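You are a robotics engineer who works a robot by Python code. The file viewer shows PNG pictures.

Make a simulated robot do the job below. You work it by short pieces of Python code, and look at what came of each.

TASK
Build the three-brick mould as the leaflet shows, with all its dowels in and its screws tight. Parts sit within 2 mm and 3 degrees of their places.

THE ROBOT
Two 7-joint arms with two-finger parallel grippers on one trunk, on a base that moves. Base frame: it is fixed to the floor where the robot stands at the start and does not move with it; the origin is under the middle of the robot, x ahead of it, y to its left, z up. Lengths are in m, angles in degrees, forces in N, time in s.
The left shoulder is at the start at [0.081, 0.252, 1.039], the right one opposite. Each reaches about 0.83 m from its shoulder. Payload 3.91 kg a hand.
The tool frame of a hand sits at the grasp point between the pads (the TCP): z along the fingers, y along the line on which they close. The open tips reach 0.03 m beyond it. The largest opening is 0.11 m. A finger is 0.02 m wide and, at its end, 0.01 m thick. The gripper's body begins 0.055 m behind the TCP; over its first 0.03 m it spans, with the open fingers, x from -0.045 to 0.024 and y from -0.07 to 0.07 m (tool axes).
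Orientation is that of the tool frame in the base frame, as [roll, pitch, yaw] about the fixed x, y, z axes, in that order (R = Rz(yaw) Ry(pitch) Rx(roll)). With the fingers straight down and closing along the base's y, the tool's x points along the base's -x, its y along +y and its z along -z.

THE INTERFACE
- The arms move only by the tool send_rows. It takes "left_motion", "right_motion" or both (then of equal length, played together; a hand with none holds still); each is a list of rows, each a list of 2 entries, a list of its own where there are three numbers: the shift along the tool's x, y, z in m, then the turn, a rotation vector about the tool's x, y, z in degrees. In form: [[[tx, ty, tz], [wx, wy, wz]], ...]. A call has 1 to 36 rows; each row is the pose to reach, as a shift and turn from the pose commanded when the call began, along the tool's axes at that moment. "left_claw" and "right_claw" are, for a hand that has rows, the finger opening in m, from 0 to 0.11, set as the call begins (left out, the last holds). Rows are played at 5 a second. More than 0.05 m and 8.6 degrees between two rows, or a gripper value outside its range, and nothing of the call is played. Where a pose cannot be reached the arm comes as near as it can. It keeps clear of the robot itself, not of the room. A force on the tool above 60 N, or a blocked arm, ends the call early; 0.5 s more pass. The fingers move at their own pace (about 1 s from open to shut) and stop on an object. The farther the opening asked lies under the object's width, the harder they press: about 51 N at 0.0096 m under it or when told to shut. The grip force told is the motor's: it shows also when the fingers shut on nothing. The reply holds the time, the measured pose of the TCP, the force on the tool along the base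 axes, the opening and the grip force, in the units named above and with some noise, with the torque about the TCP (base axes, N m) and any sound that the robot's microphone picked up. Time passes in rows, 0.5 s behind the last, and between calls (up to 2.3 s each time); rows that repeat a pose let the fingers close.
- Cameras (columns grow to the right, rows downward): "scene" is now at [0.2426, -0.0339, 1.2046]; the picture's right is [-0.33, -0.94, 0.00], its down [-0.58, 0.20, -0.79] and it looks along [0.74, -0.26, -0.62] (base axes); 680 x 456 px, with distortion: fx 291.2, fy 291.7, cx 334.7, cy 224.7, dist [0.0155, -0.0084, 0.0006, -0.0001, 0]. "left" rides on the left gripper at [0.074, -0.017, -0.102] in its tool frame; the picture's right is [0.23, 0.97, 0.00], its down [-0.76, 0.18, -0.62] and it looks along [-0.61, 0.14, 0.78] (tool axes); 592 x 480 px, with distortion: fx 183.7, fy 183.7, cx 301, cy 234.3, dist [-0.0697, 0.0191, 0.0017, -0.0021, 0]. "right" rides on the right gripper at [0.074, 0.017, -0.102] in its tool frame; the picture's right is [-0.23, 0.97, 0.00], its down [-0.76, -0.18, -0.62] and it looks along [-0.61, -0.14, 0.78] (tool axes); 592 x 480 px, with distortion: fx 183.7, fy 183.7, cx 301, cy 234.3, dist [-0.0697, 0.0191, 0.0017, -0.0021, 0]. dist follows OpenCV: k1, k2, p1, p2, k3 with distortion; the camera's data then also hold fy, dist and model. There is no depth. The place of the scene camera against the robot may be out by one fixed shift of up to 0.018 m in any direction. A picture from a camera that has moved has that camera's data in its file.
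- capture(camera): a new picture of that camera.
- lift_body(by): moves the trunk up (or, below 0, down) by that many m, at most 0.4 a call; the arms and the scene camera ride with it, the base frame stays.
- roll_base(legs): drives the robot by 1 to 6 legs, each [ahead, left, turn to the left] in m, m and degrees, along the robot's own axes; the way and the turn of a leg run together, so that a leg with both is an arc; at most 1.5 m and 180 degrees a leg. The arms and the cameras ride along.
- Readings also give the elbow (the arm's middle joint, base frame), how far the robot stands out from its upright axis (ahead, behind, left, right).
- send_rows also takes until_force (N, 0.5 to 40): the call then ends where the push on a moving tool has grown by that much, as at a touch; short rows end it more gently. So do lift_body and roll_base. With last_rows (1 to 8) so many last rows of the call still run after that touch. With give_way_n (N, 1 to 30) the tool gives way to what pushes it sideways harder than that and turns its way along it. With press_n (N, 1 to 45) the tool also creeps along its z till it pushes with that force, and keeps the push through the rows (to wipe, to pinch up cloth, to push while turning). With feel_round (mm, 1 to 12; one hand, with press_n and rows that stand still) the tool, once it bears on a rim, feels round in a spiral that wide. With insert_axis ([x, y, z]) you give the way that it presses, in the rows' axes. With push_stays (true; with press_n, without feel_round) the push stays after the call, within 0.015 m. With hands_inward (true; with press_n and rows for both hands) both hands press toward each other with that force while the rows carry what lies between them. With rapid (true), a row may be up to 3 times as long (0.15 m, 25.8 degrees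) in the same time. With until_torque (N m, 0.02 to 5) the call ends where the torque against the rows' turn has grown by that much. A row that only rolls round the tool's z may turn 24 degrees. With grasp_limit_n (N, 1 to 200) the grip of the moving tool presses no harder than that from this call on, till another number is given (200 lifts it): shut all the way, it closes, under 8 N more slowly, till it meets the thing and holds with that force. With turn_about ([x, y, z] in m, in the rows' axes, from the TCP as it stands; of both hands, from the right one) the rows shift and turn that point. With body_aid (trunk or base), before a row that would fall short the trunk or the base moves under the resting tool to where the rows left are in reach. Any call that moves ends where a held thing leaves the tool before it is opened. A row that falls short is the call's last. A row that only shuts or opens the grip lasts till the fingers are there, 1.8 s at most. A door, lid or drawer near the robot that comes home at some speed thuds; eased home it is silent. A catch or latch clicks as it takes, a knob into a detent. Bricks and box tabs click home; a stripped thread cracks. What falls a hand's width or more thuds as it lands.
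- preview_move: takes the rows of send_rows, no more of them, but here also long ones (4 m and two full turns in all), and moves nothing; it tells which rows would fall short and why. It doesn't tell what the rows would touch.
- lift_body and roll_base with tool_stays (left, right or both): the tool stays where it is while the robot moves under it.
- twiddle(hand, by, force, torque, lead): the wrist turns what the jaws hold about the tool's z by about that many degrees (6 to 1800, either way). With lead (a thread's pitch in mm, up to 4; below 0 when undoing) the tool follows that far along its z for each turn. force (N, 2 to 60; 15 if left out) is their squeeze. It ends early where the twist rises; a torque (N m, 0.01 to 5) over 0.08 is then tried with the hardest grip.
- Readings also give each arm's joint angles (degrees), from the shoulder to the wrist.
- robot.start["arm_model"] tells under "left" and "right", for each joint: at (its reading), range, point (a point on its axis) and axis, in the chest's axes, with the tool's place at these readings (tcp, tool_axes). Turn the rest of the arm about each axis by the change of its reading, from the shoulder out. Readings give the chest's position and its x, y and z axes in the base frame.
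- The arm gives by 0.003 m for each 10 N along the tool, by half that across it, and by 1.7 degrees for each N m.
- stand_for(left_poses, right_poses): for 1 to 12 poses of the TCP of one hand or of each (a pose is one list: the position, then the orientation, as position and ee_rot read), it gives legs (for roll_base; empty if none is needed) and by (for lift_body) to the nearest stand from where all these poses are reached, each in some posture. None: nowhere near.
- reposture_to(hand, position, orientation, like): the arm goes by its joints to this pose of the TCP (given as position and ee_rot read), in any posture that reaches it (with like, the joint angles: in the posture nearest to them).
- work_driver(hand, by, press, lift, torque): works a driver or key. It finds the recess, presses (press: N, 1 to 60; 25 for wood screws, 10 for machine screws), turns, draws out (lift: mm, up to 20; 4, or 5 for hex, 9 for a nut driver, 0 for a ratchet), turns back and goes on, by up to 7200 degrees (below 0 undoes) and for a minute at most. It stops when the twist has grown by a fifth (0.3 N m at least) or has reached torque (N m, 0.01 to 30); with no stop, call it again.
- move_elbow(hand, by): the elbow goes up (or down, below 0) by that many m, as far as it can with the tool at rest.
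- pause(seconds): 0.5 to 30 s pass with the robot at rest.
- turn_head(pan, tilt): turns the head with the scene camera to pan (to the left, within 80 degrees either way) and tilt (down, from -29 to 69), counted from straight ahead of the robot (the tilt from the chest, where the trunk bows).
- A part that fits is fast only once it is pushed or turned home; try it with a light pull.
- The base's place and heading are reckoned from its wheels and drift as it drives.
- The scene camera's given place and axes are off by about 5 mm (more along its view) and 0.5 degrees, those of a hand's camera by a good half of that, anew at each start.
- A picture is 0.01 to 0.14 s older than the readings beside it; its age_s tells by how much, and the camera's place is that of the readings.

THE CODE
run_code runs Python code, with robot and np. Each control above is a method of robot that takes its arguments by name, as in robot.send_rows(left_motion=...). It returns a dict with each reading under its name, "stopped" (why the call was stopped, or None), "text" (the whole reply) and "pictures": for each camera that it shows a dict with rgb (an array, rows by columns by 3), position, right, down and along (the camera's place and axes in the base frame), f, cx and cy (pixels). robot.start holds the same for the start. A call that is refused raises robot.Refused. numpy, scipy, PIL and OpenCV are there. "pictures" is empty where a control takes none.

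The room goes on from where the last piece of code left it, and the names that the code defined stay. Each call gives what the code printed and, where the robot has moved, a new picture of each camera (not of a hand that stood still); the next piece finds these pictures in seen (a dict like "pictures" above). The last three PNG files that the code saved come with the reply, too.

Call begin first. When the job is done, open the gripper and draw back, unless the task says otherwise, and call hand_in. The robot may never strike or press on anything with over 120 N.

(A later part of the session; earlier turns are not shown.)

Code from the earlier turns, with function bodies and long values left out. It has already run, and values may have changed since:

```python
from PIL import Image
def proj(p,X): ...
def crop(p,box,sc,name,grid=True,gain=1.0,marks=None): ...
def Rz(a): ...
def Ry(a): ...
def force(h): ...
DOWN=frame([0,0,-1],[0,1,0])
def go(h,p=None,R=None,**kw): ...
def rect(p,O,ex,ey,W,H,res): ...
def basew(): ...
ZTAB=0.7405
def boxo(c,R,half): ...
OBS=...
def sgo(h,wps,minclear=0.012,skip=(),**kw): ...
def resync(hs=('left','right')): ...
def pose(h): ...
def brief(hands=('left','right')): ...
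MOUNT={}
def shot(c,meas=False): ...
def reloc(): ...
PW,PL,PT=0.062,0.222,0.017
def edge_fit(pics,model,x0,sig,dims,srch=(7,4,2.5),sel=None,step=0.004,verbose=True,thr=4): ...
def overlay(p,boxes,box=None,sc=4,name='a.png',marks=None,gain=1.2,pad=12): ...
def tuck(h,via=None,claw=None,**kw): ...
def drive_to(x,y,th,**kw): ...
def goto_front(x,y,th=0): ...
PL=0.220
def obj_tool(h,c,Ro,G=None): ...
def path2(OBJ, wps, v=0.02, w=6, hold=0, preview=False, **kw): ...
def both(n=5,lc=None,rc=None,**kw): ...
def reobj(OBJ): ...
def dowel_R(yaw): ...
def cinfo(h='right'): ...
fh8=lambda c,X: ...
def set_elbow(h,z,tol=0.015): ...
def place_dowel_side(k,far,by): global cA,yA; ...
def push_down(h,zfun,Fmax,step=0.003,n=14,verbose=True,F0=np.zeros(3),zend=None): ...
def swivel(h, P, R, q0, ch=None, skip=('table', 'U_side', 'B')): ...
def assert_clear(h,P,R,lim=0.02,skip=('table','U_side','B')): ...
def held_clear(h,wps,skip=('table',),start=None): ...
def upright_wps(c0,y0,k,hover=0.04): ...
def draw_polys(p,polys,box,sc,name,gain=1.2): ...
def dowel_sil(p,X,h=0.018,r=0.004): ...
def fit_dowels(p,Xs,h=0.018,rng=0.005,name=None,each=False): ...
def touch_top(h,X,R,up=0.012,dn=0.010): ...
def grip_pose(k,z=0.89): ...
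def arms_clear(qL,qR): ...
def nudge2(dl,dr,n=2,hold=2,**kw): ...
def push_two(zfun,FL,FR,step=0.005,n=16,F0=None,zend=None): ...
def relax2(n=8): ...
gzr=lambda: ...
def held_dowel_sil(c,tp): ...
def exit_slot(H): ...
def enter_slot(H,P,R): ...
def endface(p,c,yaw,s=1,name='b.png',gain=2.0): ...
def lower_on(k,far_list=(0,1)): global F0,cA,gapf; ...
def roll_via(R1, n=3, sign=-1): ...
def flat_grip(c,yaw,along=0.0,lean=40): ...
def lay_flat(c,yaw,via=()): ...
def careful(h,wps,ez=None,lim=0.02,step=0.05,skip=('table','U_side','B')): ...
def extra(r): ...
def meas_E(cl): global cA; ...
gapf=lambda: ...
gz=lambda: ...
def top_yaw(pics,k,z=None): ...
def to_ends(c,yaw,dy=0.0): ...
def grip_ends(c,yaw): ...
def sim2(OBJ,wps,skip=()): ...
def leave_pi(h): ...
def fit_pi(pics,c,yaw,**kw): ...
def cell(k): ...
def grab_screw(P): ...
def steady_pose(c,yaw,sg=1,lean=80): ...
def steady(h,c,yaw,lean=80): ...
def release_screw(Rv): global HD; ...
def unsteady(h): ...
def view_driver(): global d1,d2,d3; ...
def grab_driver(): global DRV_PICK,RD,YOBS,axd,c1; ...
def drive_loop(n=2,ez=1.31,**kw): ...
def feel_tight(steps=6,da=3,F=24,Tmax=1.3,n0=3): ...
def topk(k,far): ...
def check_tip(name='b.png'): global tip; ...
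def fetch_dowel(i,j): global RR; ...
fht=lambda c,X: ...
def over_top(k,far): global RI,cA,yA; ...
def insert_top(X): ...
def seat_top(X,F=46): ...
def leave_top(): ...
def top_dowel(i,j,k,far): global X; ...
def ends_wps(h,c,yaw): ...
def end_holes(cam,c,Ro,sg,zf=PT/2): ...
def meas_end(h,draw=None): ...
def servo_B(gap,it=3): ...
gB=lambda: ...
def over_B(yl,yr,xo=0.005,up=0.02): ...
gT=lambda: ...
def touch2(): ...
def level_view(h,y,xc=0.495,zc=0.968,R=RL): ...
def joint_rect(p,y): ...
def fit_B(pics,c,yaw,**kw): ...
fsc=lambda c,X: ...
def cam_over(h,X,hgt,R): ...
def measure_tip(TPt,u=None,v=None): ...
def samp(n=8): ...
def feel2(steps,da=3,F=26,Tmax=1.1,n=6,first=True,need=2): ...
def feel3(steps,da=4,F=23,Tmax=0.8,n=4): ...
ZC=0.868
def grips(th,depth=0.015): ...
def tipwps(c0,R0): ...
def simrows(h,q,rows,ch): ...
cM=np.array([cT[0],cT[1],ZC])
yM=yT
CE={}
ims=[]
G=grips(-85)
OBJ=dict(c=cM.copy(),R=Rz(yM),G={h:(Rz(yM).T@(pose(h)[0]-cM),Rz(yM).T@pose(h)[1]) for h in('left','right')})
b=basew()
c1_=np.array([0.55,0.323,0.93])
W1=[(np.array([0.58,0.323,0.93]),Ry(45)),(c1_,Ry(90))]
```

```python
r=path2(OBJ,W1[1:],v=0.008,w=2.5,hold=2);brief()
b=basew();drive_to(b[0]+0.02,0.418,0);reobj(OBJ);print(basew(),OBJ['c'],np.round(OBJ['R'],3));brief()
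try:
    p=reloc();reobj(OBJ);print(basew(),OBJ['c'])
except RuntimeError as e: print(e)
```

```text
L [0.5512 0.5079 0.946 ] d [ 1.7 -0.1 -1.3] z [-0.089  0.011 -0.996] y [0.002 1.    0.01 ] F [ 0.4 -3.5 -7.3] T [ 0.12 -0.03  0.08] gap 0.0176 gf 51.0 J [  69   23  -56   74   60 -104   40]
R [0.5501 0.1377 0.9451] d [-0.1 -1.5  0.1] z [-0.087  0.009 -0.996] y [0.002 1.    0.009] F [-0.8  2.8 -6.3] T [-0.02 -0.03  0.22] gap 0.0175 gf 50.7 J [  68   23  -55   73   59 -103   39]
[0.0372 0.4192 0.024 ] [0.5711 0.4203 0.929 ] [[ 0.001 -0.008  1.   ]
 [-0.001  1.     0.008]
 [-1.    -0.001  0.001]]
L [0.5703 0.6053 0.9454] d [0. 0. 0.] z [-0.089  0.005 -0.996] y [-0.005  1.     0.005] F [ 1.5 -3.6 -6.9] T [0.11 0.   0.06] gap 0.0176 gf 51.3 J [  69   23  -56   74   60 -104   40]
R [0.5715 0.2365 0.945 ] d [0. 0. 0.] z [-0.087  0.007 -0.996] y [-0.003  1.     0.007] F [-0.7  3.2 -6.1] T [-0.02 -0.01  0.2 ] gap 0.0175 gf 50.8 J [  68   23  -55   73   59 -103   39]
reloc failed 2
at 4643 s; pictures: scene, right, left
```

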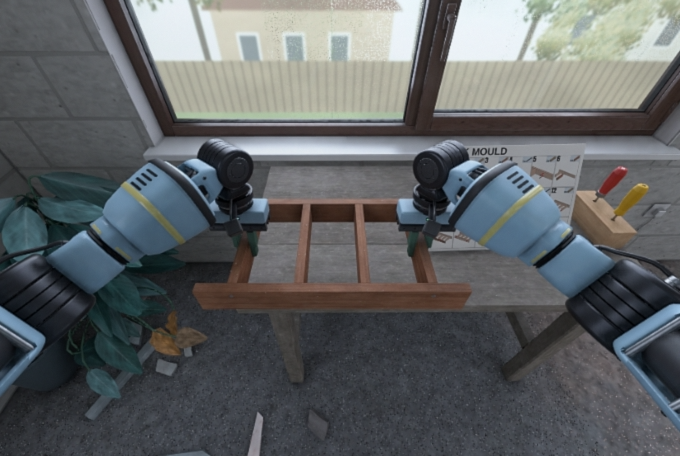

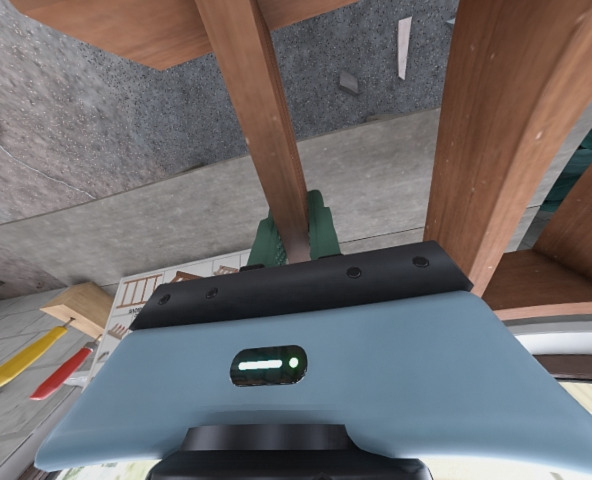

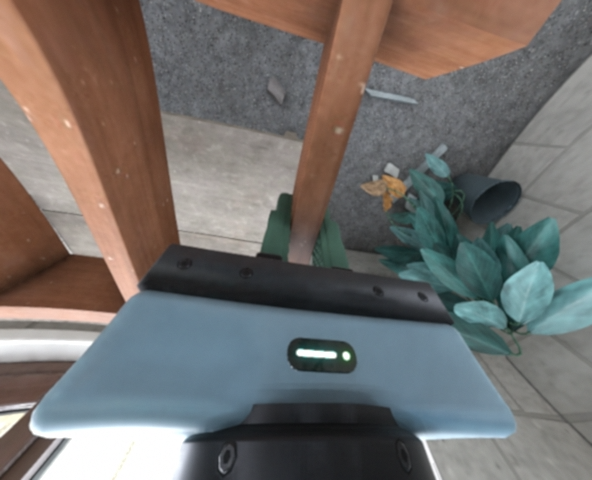

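```python
b=basew();w=[(np.array([b[0]+0.505,0.42,0.91]),Ry(90))];sim2(OBJ,w)
path2(OBJ,w,v=0.008,w=2,hold=1)
drive_to(0.19,0.418,0);reobj(OBJ);print(basew(),OBJ['c']);brief()
try:
    p=reloc();reobj(OBJ);print(basew(),OBJ['c'])
except RuntimeError as e: print(e);p=shot('scene')
cF=np.array([0.70,0.42,ZTAB+0.031]);w=[(cF,Ry(90))];sim2(OBJ,w)
mk=[[0.724,0.138,ZTAB],[0.745,-0.288,ZTAB],[0.545,0.667,ZTAB],[0.545,0.3,ZTAB],[0.545,-0.2,ZTAB],[0.9,0.667,ZTAB],[0.911,0.139,ZTAB]]
overlay(p,[(OBJ['c'],OBJ['R'],[0.062,0.503,0.256]),(cF,Ry(90),[0.062,0.503,0.256])],box=(150,150,680,430),sc=2,marks=mk);
```

```text
left err 0.0000 mar 11 (0.23, 'table', 'body') [  65.   26.  -57.   81.   59. -103.   44.]
right err 0.0000 mar 12 (0.228, 'table', 'body') [  63.   26.  -55.   81.   59. -103.   43.]
[0.1963 0.4198 0.124 ] [0.6966 0.4202 0.9121]
L [0.6967 0.6056 0.9293] d [0. 0. 0.] z [-0.091  0.014 -0.996] y [0.004 1.    0.014] F [ 0.1 -0.6 -6.3] T [ 0.11 -0.03 -0.08] gap 0.0176 gf 51.0 J [  65   26  -56   81   59 -103   44]
R [0.6963 0.2358 0.9272] d [0. 0. 0.] z [-0.087  0.01  -0.996] y [0.   1.   0.01] F [ 1.9  0.4 -6.5] T [-0.03 -0.01 -0.14] gap 0.0175 gf 50.5 J [  63   26  -55   82   59 -103   43]
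reloc shift [1.1 2. ] rot 0.04 inl 4 / 4 med 0.16
[0.1973 0.4217 0.1639] [0.6977 0.4225 0.9121]
left err 0.0000 mar 14 (0.092, 'table', 'body') [ 58.  19. -61.  62.  53. -86.  35.]
right err 0.0000 mar 15 (0.047, 'leaf', 'body') [ 57.  20. -60.  63.  52. -85.  35.]
at 4648 s; pictures: scene, right, left, a.png
```

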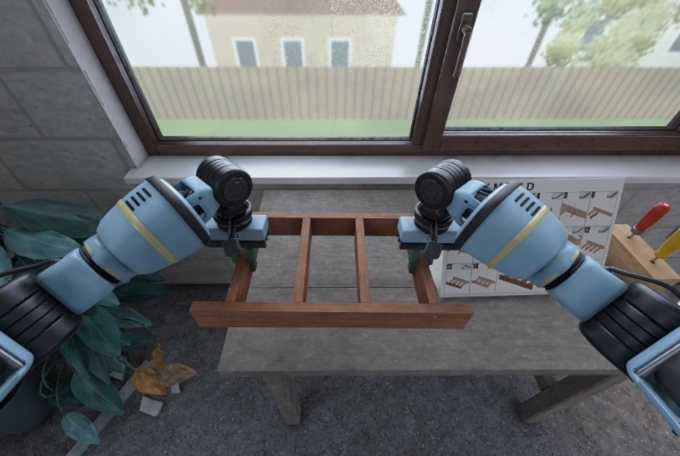

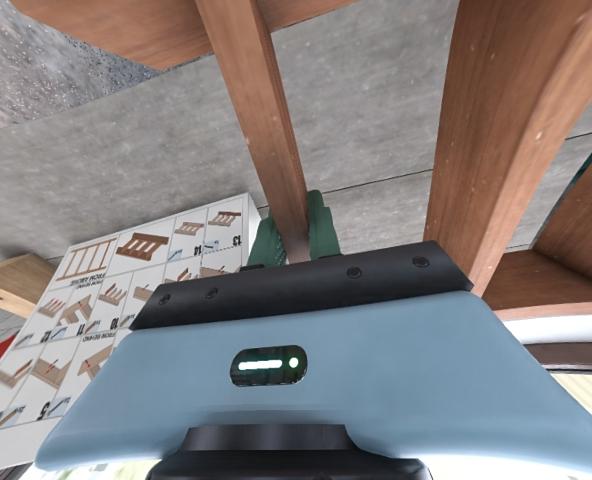

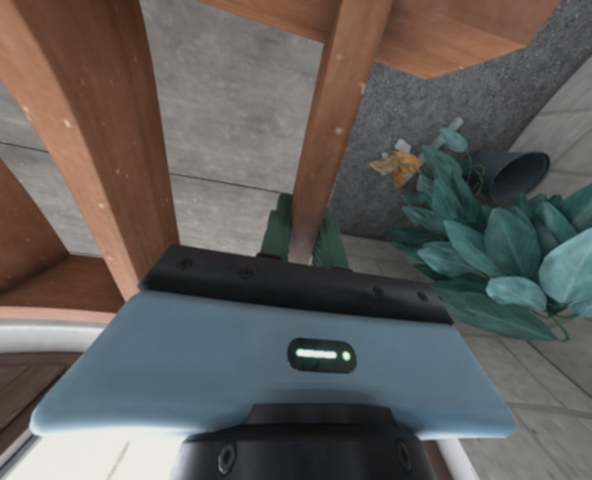

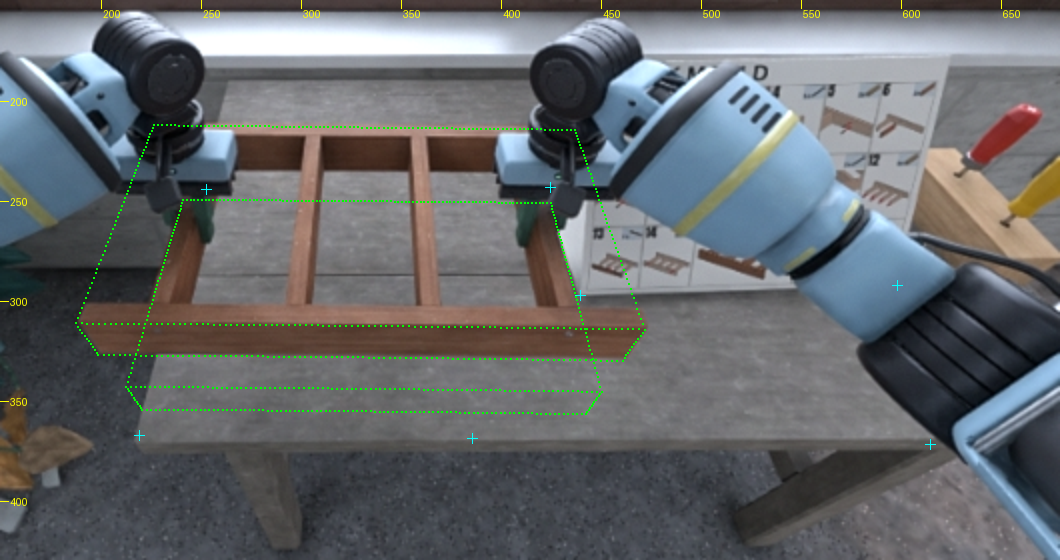

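```python
cF=np.array([0.70,0.418,ZTAB+0.031])
r=path2(OBJ,[(cF+[0,0,0.014],Ry(90))],v=0.005,w=1,hold=1,until_force=5);brief();print(r['stopped'])
assert not r['stopped']
r=path2(OBJ,[(cF+[0,0,-0.006],Ry(90))],v=0.001,w=1,until_force=3);both(3);brief();print(r['stopped'],OBJ['c'])
for i in range(5):
    dl=[0,0,-0.0007] if force('left')[2]<-1.5 else [0,0,0];dr=[0,0,-0.0007] if force('right')[2]<-1.5 else [0,0,0]
    if not(any(dl) or any(dr)):break
    nudge2(dl,dr,n=1,hold=3);print(force('left'),force('right'))
brief()
```

```text
L [0.702  0.6004 0.8014] d [ 1.5 -3.  -0.4] z [-0.092  0.009 -0.996] y [0.003 1.    0.009] F [-0.9  1.  -7.1] T [ 0.04  0.07 -0.14] gap 0.0176 gf 51.0 J [ 58  20 -60  64  52 -88  36]
R [0.6992 0.233  0.8002] d [-0.  -0.8 -1.3] z [-0.087  0.009 -0.996] y [-0.     1.     0.009] F [ 0.4 -0.9 -7.7] T [-0.13 -0.06  0.  ] gap 0.0175 gf 51.2 J [ 56  21 -58  66  52 -88  35]
None
L [0.7009 0.6013 0.7857] d [ 0.  -0.1  0. ] z [-0.092  0.009 -0.996] y [0.005 1.    0.009] F [ 0.6  0.1 -4.4] T [-0.04  0.15 -0.15] gap 0.0176 gf 51.2 J [ 57  18 -60  61  52 -86  35]
R [0.6999 0.2335 0.7852] d [ 0.  -0.1  0. ] z [-0.087  0.009 -0.996] y [0.003 1.    0.009] F [-0.4  0.5 -6.9] T [-0.03 -0.04 -0.05] gap 0.0175 gf 51.1 J [ 56  20 -58  63  51 -86  34]
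stopped in row 19 (left hand): the force on the tool changed by as much as was asked; the commanded pose now lies on the row's line, as far along as the tool got [0.7005 0.4169 0.7693]
[-0.7813  0.1989 -2.7   ] [ 0.363  -0.9371 -8.    ]
[-0.7013 -0.0903 -3.1   ] [ 0.1661  0.1497 -6.2   ]
[-0.3958  0.3055  1.2   ] [ 1.339   0.7855 -5.5   ]
[ 1.942  -1.0191  1.8   ] [ 1.0274 -0.3383 -6.    ]
[ 2.2906 -0.4039  0.1   ] [-1.8887  0.8263 -2.6   ]
L [0.7008 0.6012 0.7856] d [-0.  -0.2  2. ] z [-0.089  0.012 -0.996] y [0.003 1.    0.012] F [ 2.3 -0.4  0.1] T [ 0.07  0.65 -0.15] gap 0.0176 gf 50.8 J [ 57  18 -60  61  51 -86  35]
R [0.699  0.2327 0.7829] d [-0.9 -0.9  1.2] z [-0.091  0.011 -0.996] y [0.003 1.    0.01 ] F [-1.9  0.8 -2.6] T [-0.03 -0.63 -0.15] gap 0.0175 gf 51.6 J [ 56  20 -58  62  51 -85  34]
at 4663 s; pictures: scene, right, left
```

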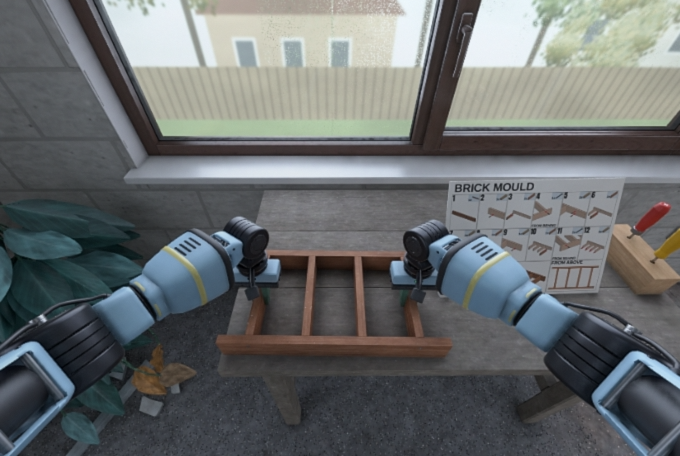

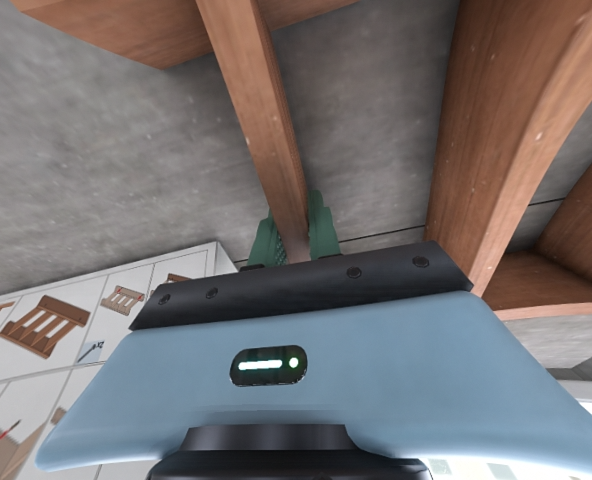

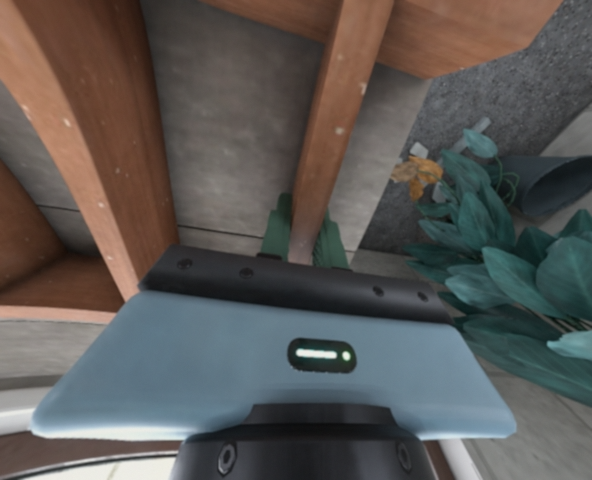

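```python
nudge2([0,0,0],[0,0,-0.0006],n=1,hold=2)
both(6,0.05,0.05);resync();brief()
nudge2([0,0,0.10],[0,0,0.10],n=12,hold=1)
for k in [k for k in OBS if k.startswith('U_')]:del OBS[k]
OBS['mould']=boxo(cF,np.eye(3),[0.128,0.2515,0.031])
FL=shot('left');FR=shot('right')
for h in('left','right'):
    p_,R_=pose(h);tuck(h,via=[(p_+[-0.02,0,0.12],Ry(-15)@DOWN)],claw=0.08);set_elbow(h,1.12)
s=reloc()
def parts(c,yaw):
    R=Rz(yaw);out=[(c+R@[sx*0.119,0,0],R,[0.018,0.503,0.062]) for sx in(-1,1)]
    return out+[(c+R@[0,y,0],R,[0.220,0.018,0.062]) for y in(-0.186,-0.062,0.062,0.186)]
crop(s,(195,225,475,385),4,'a.png',gain=1.35,grid=False)
```

```text
L [0.7004 0.6012 0.7865] d [0. 0. 0.] z [-0.089  0.012 -0.996] y [0.002 1.    0.012] F [ 0.4 -0.4  0.2] T [0.02 0.01 0.  ] gap 0.0507 gf 0.1 J [ 57  18 -60  61  51 -86  35]
R [0.6993 0.2323 0.7822] d [0. 0. 0.] z [-0.089  0.011 -0.996] y [0.003 1.    0.01 ] F [-0.6 -0.1 -0.8] T [ 0.01  0.01 -0.02] gap 0.0505 gf 0.0 J [ 56  20 -58  63  51 -85  34]
  (resync left 4.1 mm)
reloc shift [0.1 0.3] rot -0.08 inl 9 / 9 med 0.29
at 4675 s; pictures: scene, right, left, a.png
```

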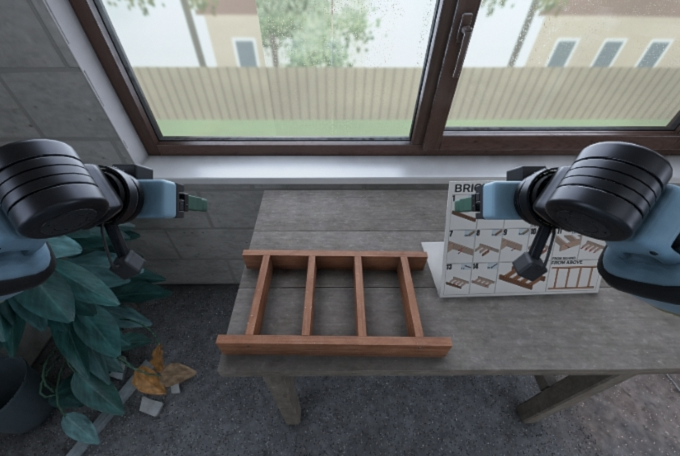

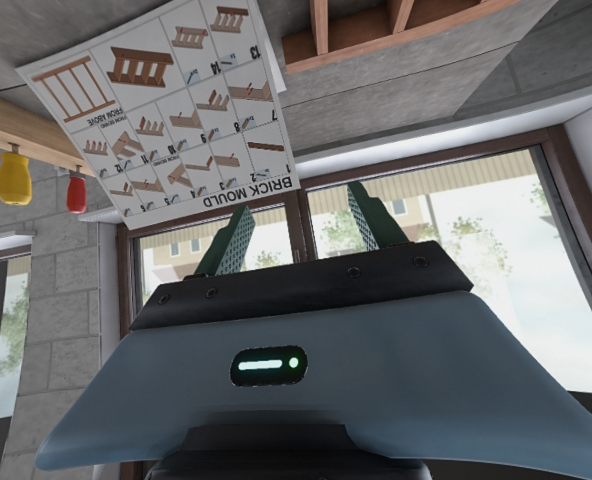

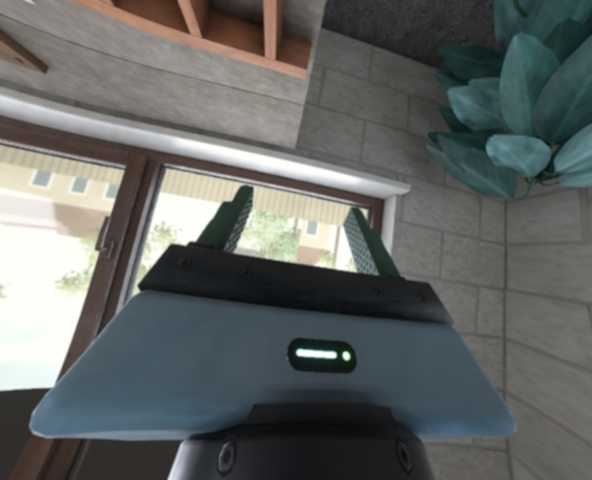

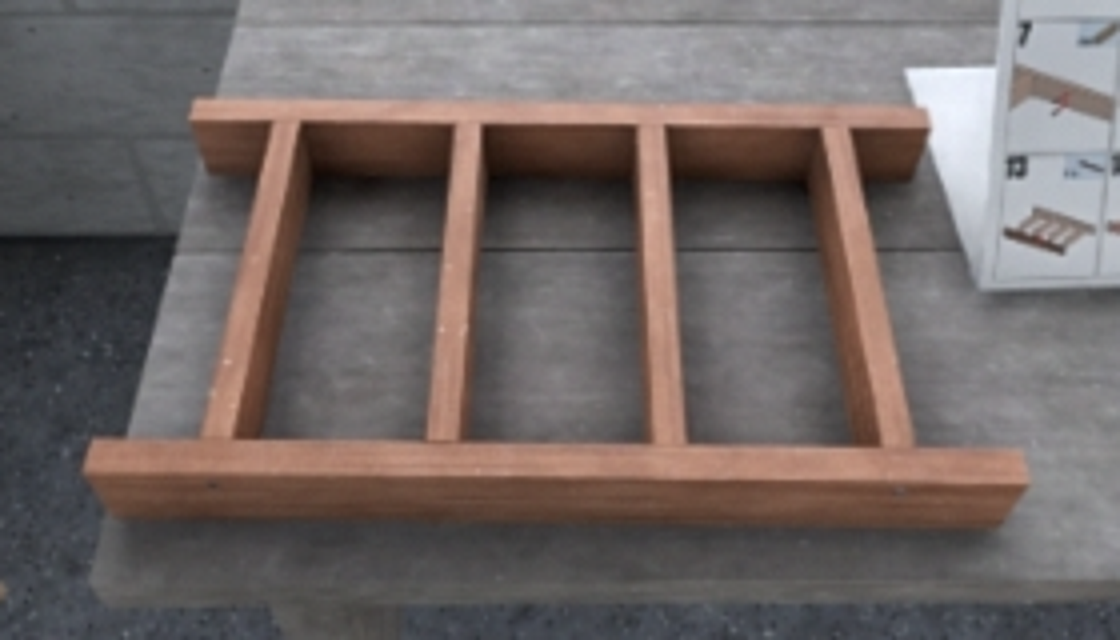

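```python
md=lambda x:(np.array([x[0]-0.119,x[1],cF[2]]),Rz(x[2]))
xa=edge_fit([s],md,[cF[0],cF[1],0],[0.004,0.004,1],[0.018,0.503,0.062],srch=(4,3,2));cF2=np.array([xa[0],xa[1],cF[2]]);yF=xa[2]
ZTP=ZTAB+0.062;JV={}
for h,sg in(('right',-1),('left',1)):
    for side,sx in(('A',-1),('B',1)):
        Rv=DOWN if side=='A' else Rz(-sg*75)@DOWN
        for yy in(sg*0.186,sg*0.062):
            X=cF2+Rz(yF)@[sx*0.110,yy,0];X[2]=ZTP
            P=cam_over(h,X,0.17,Rv)
            if side=='B':P=P+[0,sg*0.0,0]
            try:
                p0=pose(h)[0];w=[(P+[0,0,0.08],Rv),(P,Rv)] if p0[2]>1.0 else [(P,Rv)]
                sgo(h,w,hold=2,minclear=0.025);JV[side,yy]=(shot(h),X)
            except RuntimeError as e: print(h,side,yy,e)
    p_,R_=pose(h);tuck(h,via=[(np.array([0.72,basew()[1]+sg*0.19,1.0]),Rz(-sg*25)@Ry(-15)@DOWN)],claw=0.08);set_elbow(h,1.12)
rows=[]
for side in'BA':
    row=[]
    for yy in(0.186,0.062,-0.062,-0.186):
        if (side,yy) in JV:
            c,X=JV[side,yy];im=rect(c,X+[0.03,0.03,0],np.array([0,-1.,0]),np.array([-1.,0,0]),0.06,0.06,0.0002)
        else: im=np.zeros((300,300,3),np.uint8)
        row.append(np.pad(im[:300,:300],((2,2),(2,2),(0,0))))
    rows.append(np.hstack(row))
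Image.fromarray(np.vstack(rows).astype(np.uint8)).save('a.png')
```

```text
edge fit [ 0.7012  0.4162 -0.1816] n 412 med 0.11
right B -0.186 unsafe (0.074, 'leaf', 'cam') err 0.0328 q [ 79.  -0. -71.  23.  63. -77. -53.]
right B -0.062 unsafe (0.112, 'mould', 'body') err 0.0668 q [ 81. -19. -71.   3.  61. -72. -51.]
left B 0.186 unsafe (0.109, 'mould', 'body') err 0.0391 q [ 78.  -2. -69.  23.  60. -77. -51.]
left B 0.062 unsafe (0.108, 'mould', 'body') err 0.0739 q [ 77. -12. -71.  23.  56. -77. -40.]
at 4690 s; pictures: scene, a.png
```

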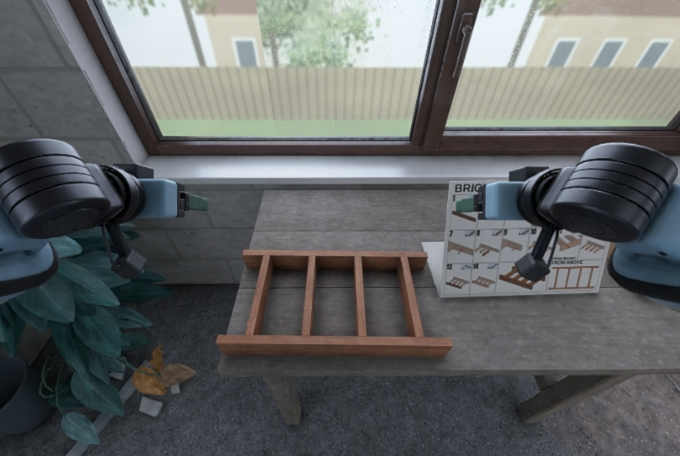

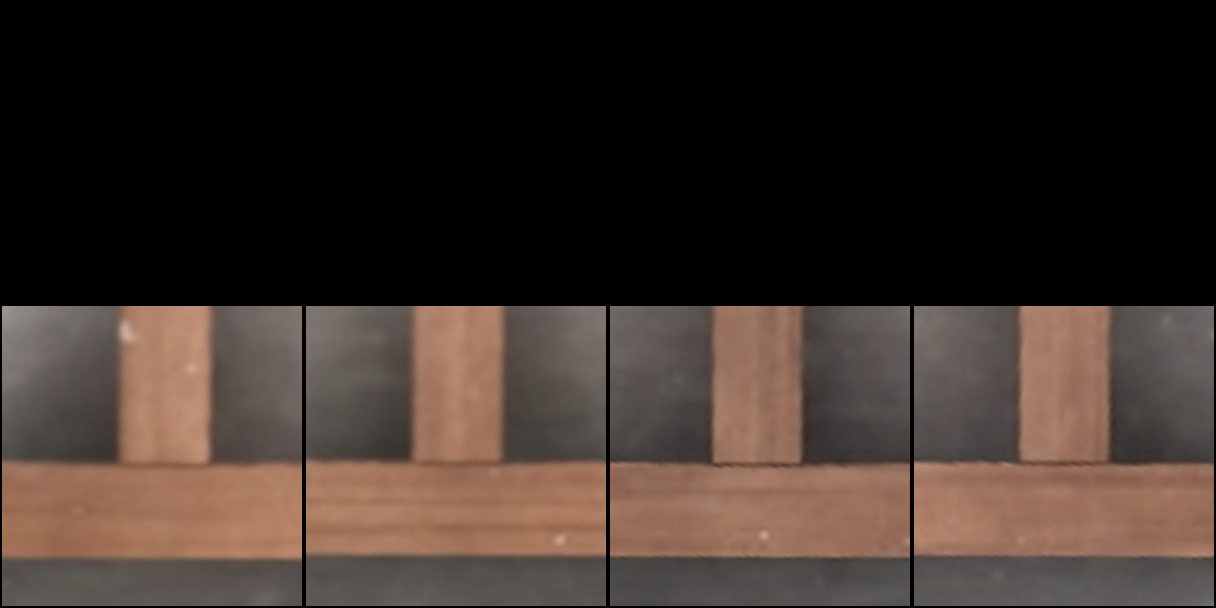

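```python
s=reloc()
for nm,(c,R,dims) in zip(['A','B','E-','D-','D+','E+'],parts(cF2,yF)):
    along=np.argmax(dims);md=lambda x:(np.array([x[0],x[1],c[2]]),Rz(x[2]))
    x=edge_fit([s],md,[c[0],c[1],yF],[0.003,0.003,1] if along==1 else [0.0002,0.003,1],dims,srch=(2,1.5),sel=lambda Q:Q[2]>0.03 and (along==1 or abs(Q[0])<0.085),verbose=False)
    print(nm,'off mm',np.round((x[:2]-c[:2])*1000,1),'yaw %.2f'%(x[2]-yF))
row=[];row2=[]
for h,sg in(('left',1),('right',-1)):
    R_=Ry(-20)@DOWN
    for yy in((0.186,0.062) if sg>0 else(-0.186,-0.062)):
        X=cF2+Rz(yF)@[0.110,yy,0];X[2]=ZTP
        P=np.array([0.70,X[1],0.955])-R_@MOUNT[h][0]
        p0=pose(h)[0];sgo(h,[(P+[0,0,0.06],R_),(P,R_)] if p0[2]>1.05 else [(P,R_)],hold=2,minclear=0.025);JV['B',yy]=(shot(h),X)
    X=cF2+Rz(yF)@[-0.128,sg*0.186,0.016];Rv=DOWN
    P=np.array([0.495,X[1],0.965])-Rv@MOUNT[h][0]
    try:
        sgo(h,[(np.array([0.68,P[1],0.93]),Rv),(P,Rv)],hold=2,minclear=0.025);c=shot(h)
        u,v=proj(c,X)[0].astype(int);row2.append(np.array(crop(c,(u-30,v-20,u+30,v+20),10,'b.png',gain=1.5,grid=False)))
    except RuntimeError as e: print(e)
    tuck(h,via=[(np.array([0.66,basew()[1]+sg*0.22,1.0]),Ry(-20)@DOWN)],claw=0.08);set_elbow(h,1.12)
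for yy in(0.186,0.062,-0.062,-0.186):
    c,X=JV['B',yy];row.append(np.pad(rect(c,X+[0.03,0.03,0],np.array([0,-1.,0]),np.array([-1.,0,0]),0.06,0.06,0.0002)[:300,:300],((2,2),(2,2),(0,0))))
Image.fromarray(np.hstack(row).astype(np.uint8)).save('a.png')
if row2:Image.fromarray(np.hstack(row2)).save('b.png')
```

```text
reloc shift [ 0.2 -0. ] rot 0.01 inl 10 / 10 med 0.22
A off mm [ 0.1 -0.6] yaw 0.03
B off mm [-0.2  0.1] yaw -0.08
E- off mm [0.  0.3] yaw 0.08
D- off mm [0.  0.1] yaw 0.16
D+ off mm [-0.  -0.8] yaw 0.16
E+ off mm [ 0.  -2.2] yaw 0.24
  (resync left 4.4 mm)
at 4710 s; pictures: scene, a.png, b.png
```

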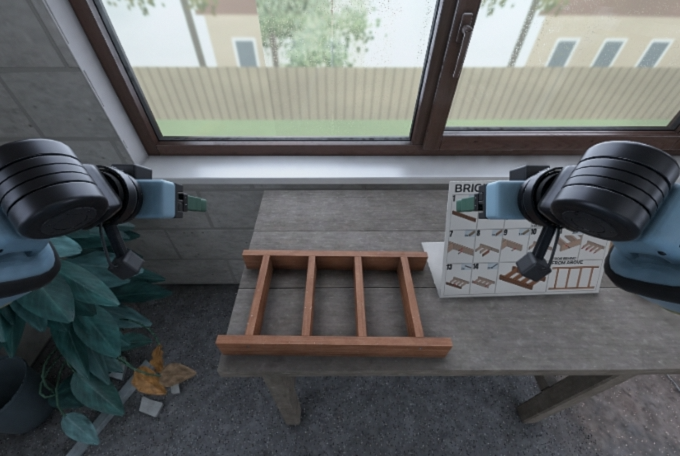

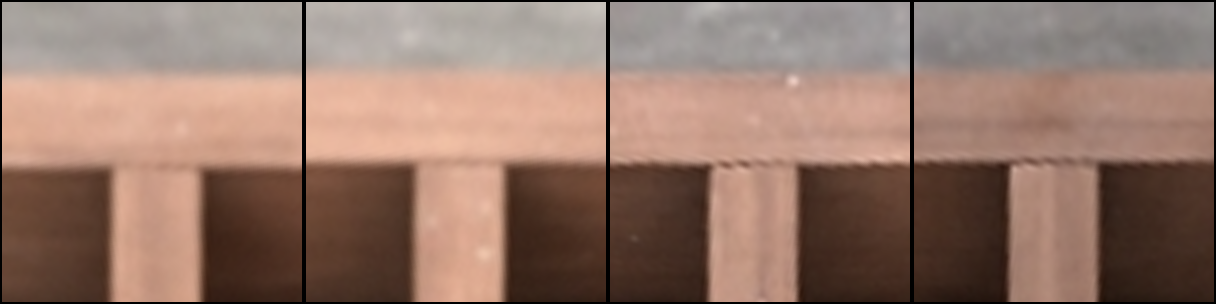

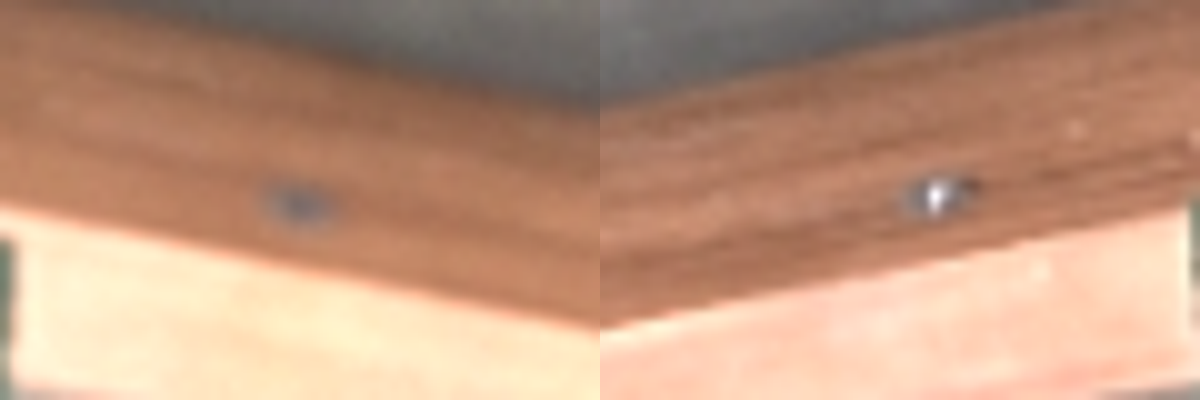

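```python
goto_front(0.05,0.2)
both(3,0.09,0.09);brief()
s=shot('scene');crop(s,(120,150,600,340),2.5,'a.png',gain=1.25,grid=False)
```

```text
reloc shift [ 1.3 -4.3] rot 0.17 inl 17 / 17 med 0.15
at [0.0463 0.1996 0.0694]
L [0.5167 0.4599 1.1101] d [-0.2 -0.1  0. ] z [ 0.705 -0.004 -0.71 ] y [ 0.002  1.    -0.004] F [ 0.6 -0.6 -0.3] T [-0.    0.01  0.  ] gap 0.0896 gf 0.0 J [ 56  52 -39 131  39 -93  54]
R [ 0.5158 -0.0631  1.1107] d [-0.2 -0.1  0.1] z [ 0.708  0.001 -0.706] y [-0.001  1.     0.001] F [ 0.1  0.  -0.2] T [-0.    0.01  0.  ] gap 0.0895 gf 0.1 J [ 59  54 -43 131  40 -91  56]
at 4713 s; pictures: scene, right, left, a.png
```

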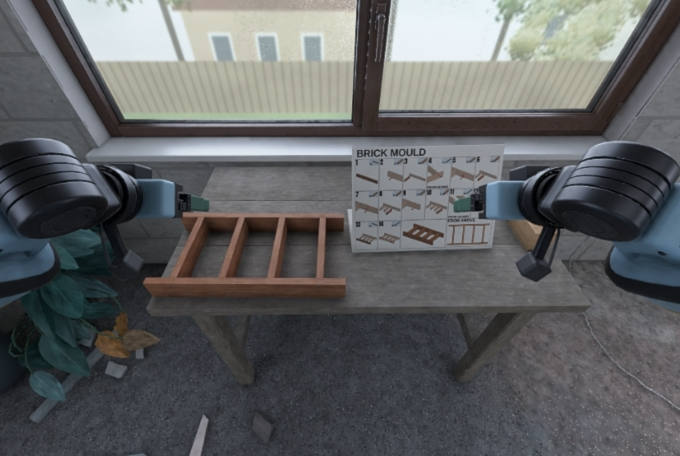

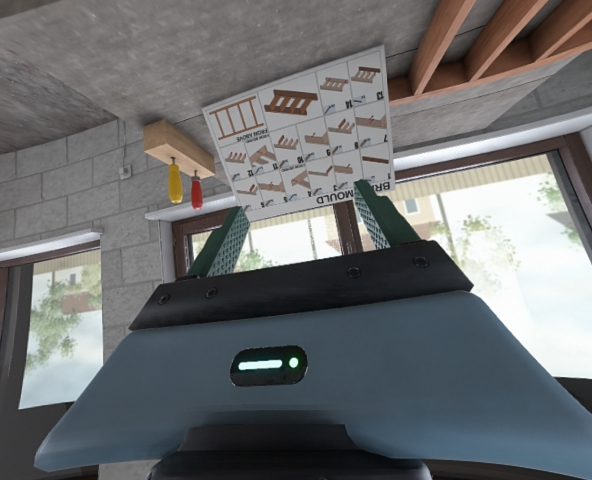

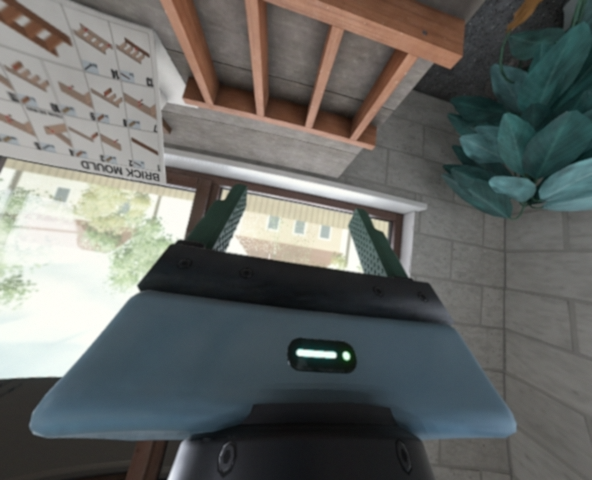

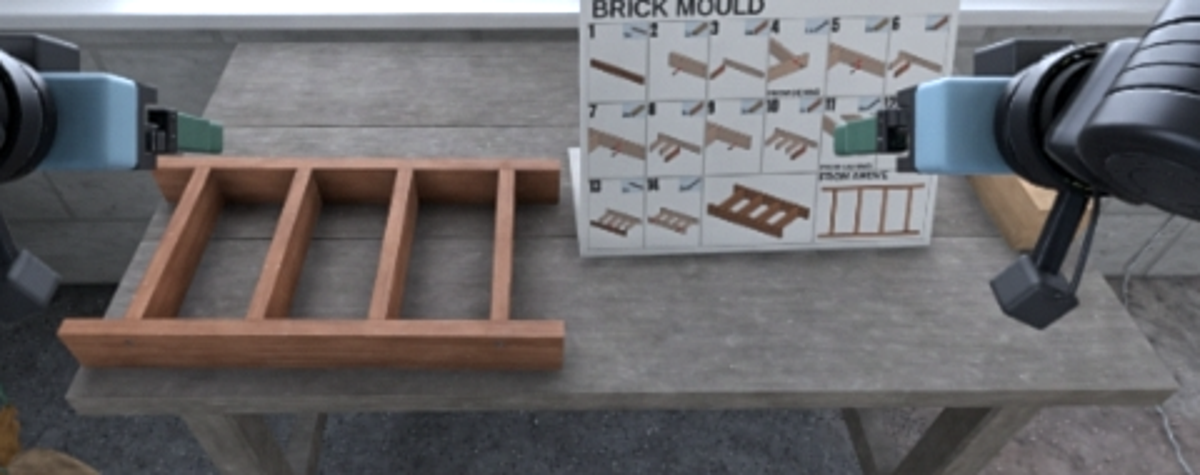

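Request:
hand_in()

```text
Handed in.
```

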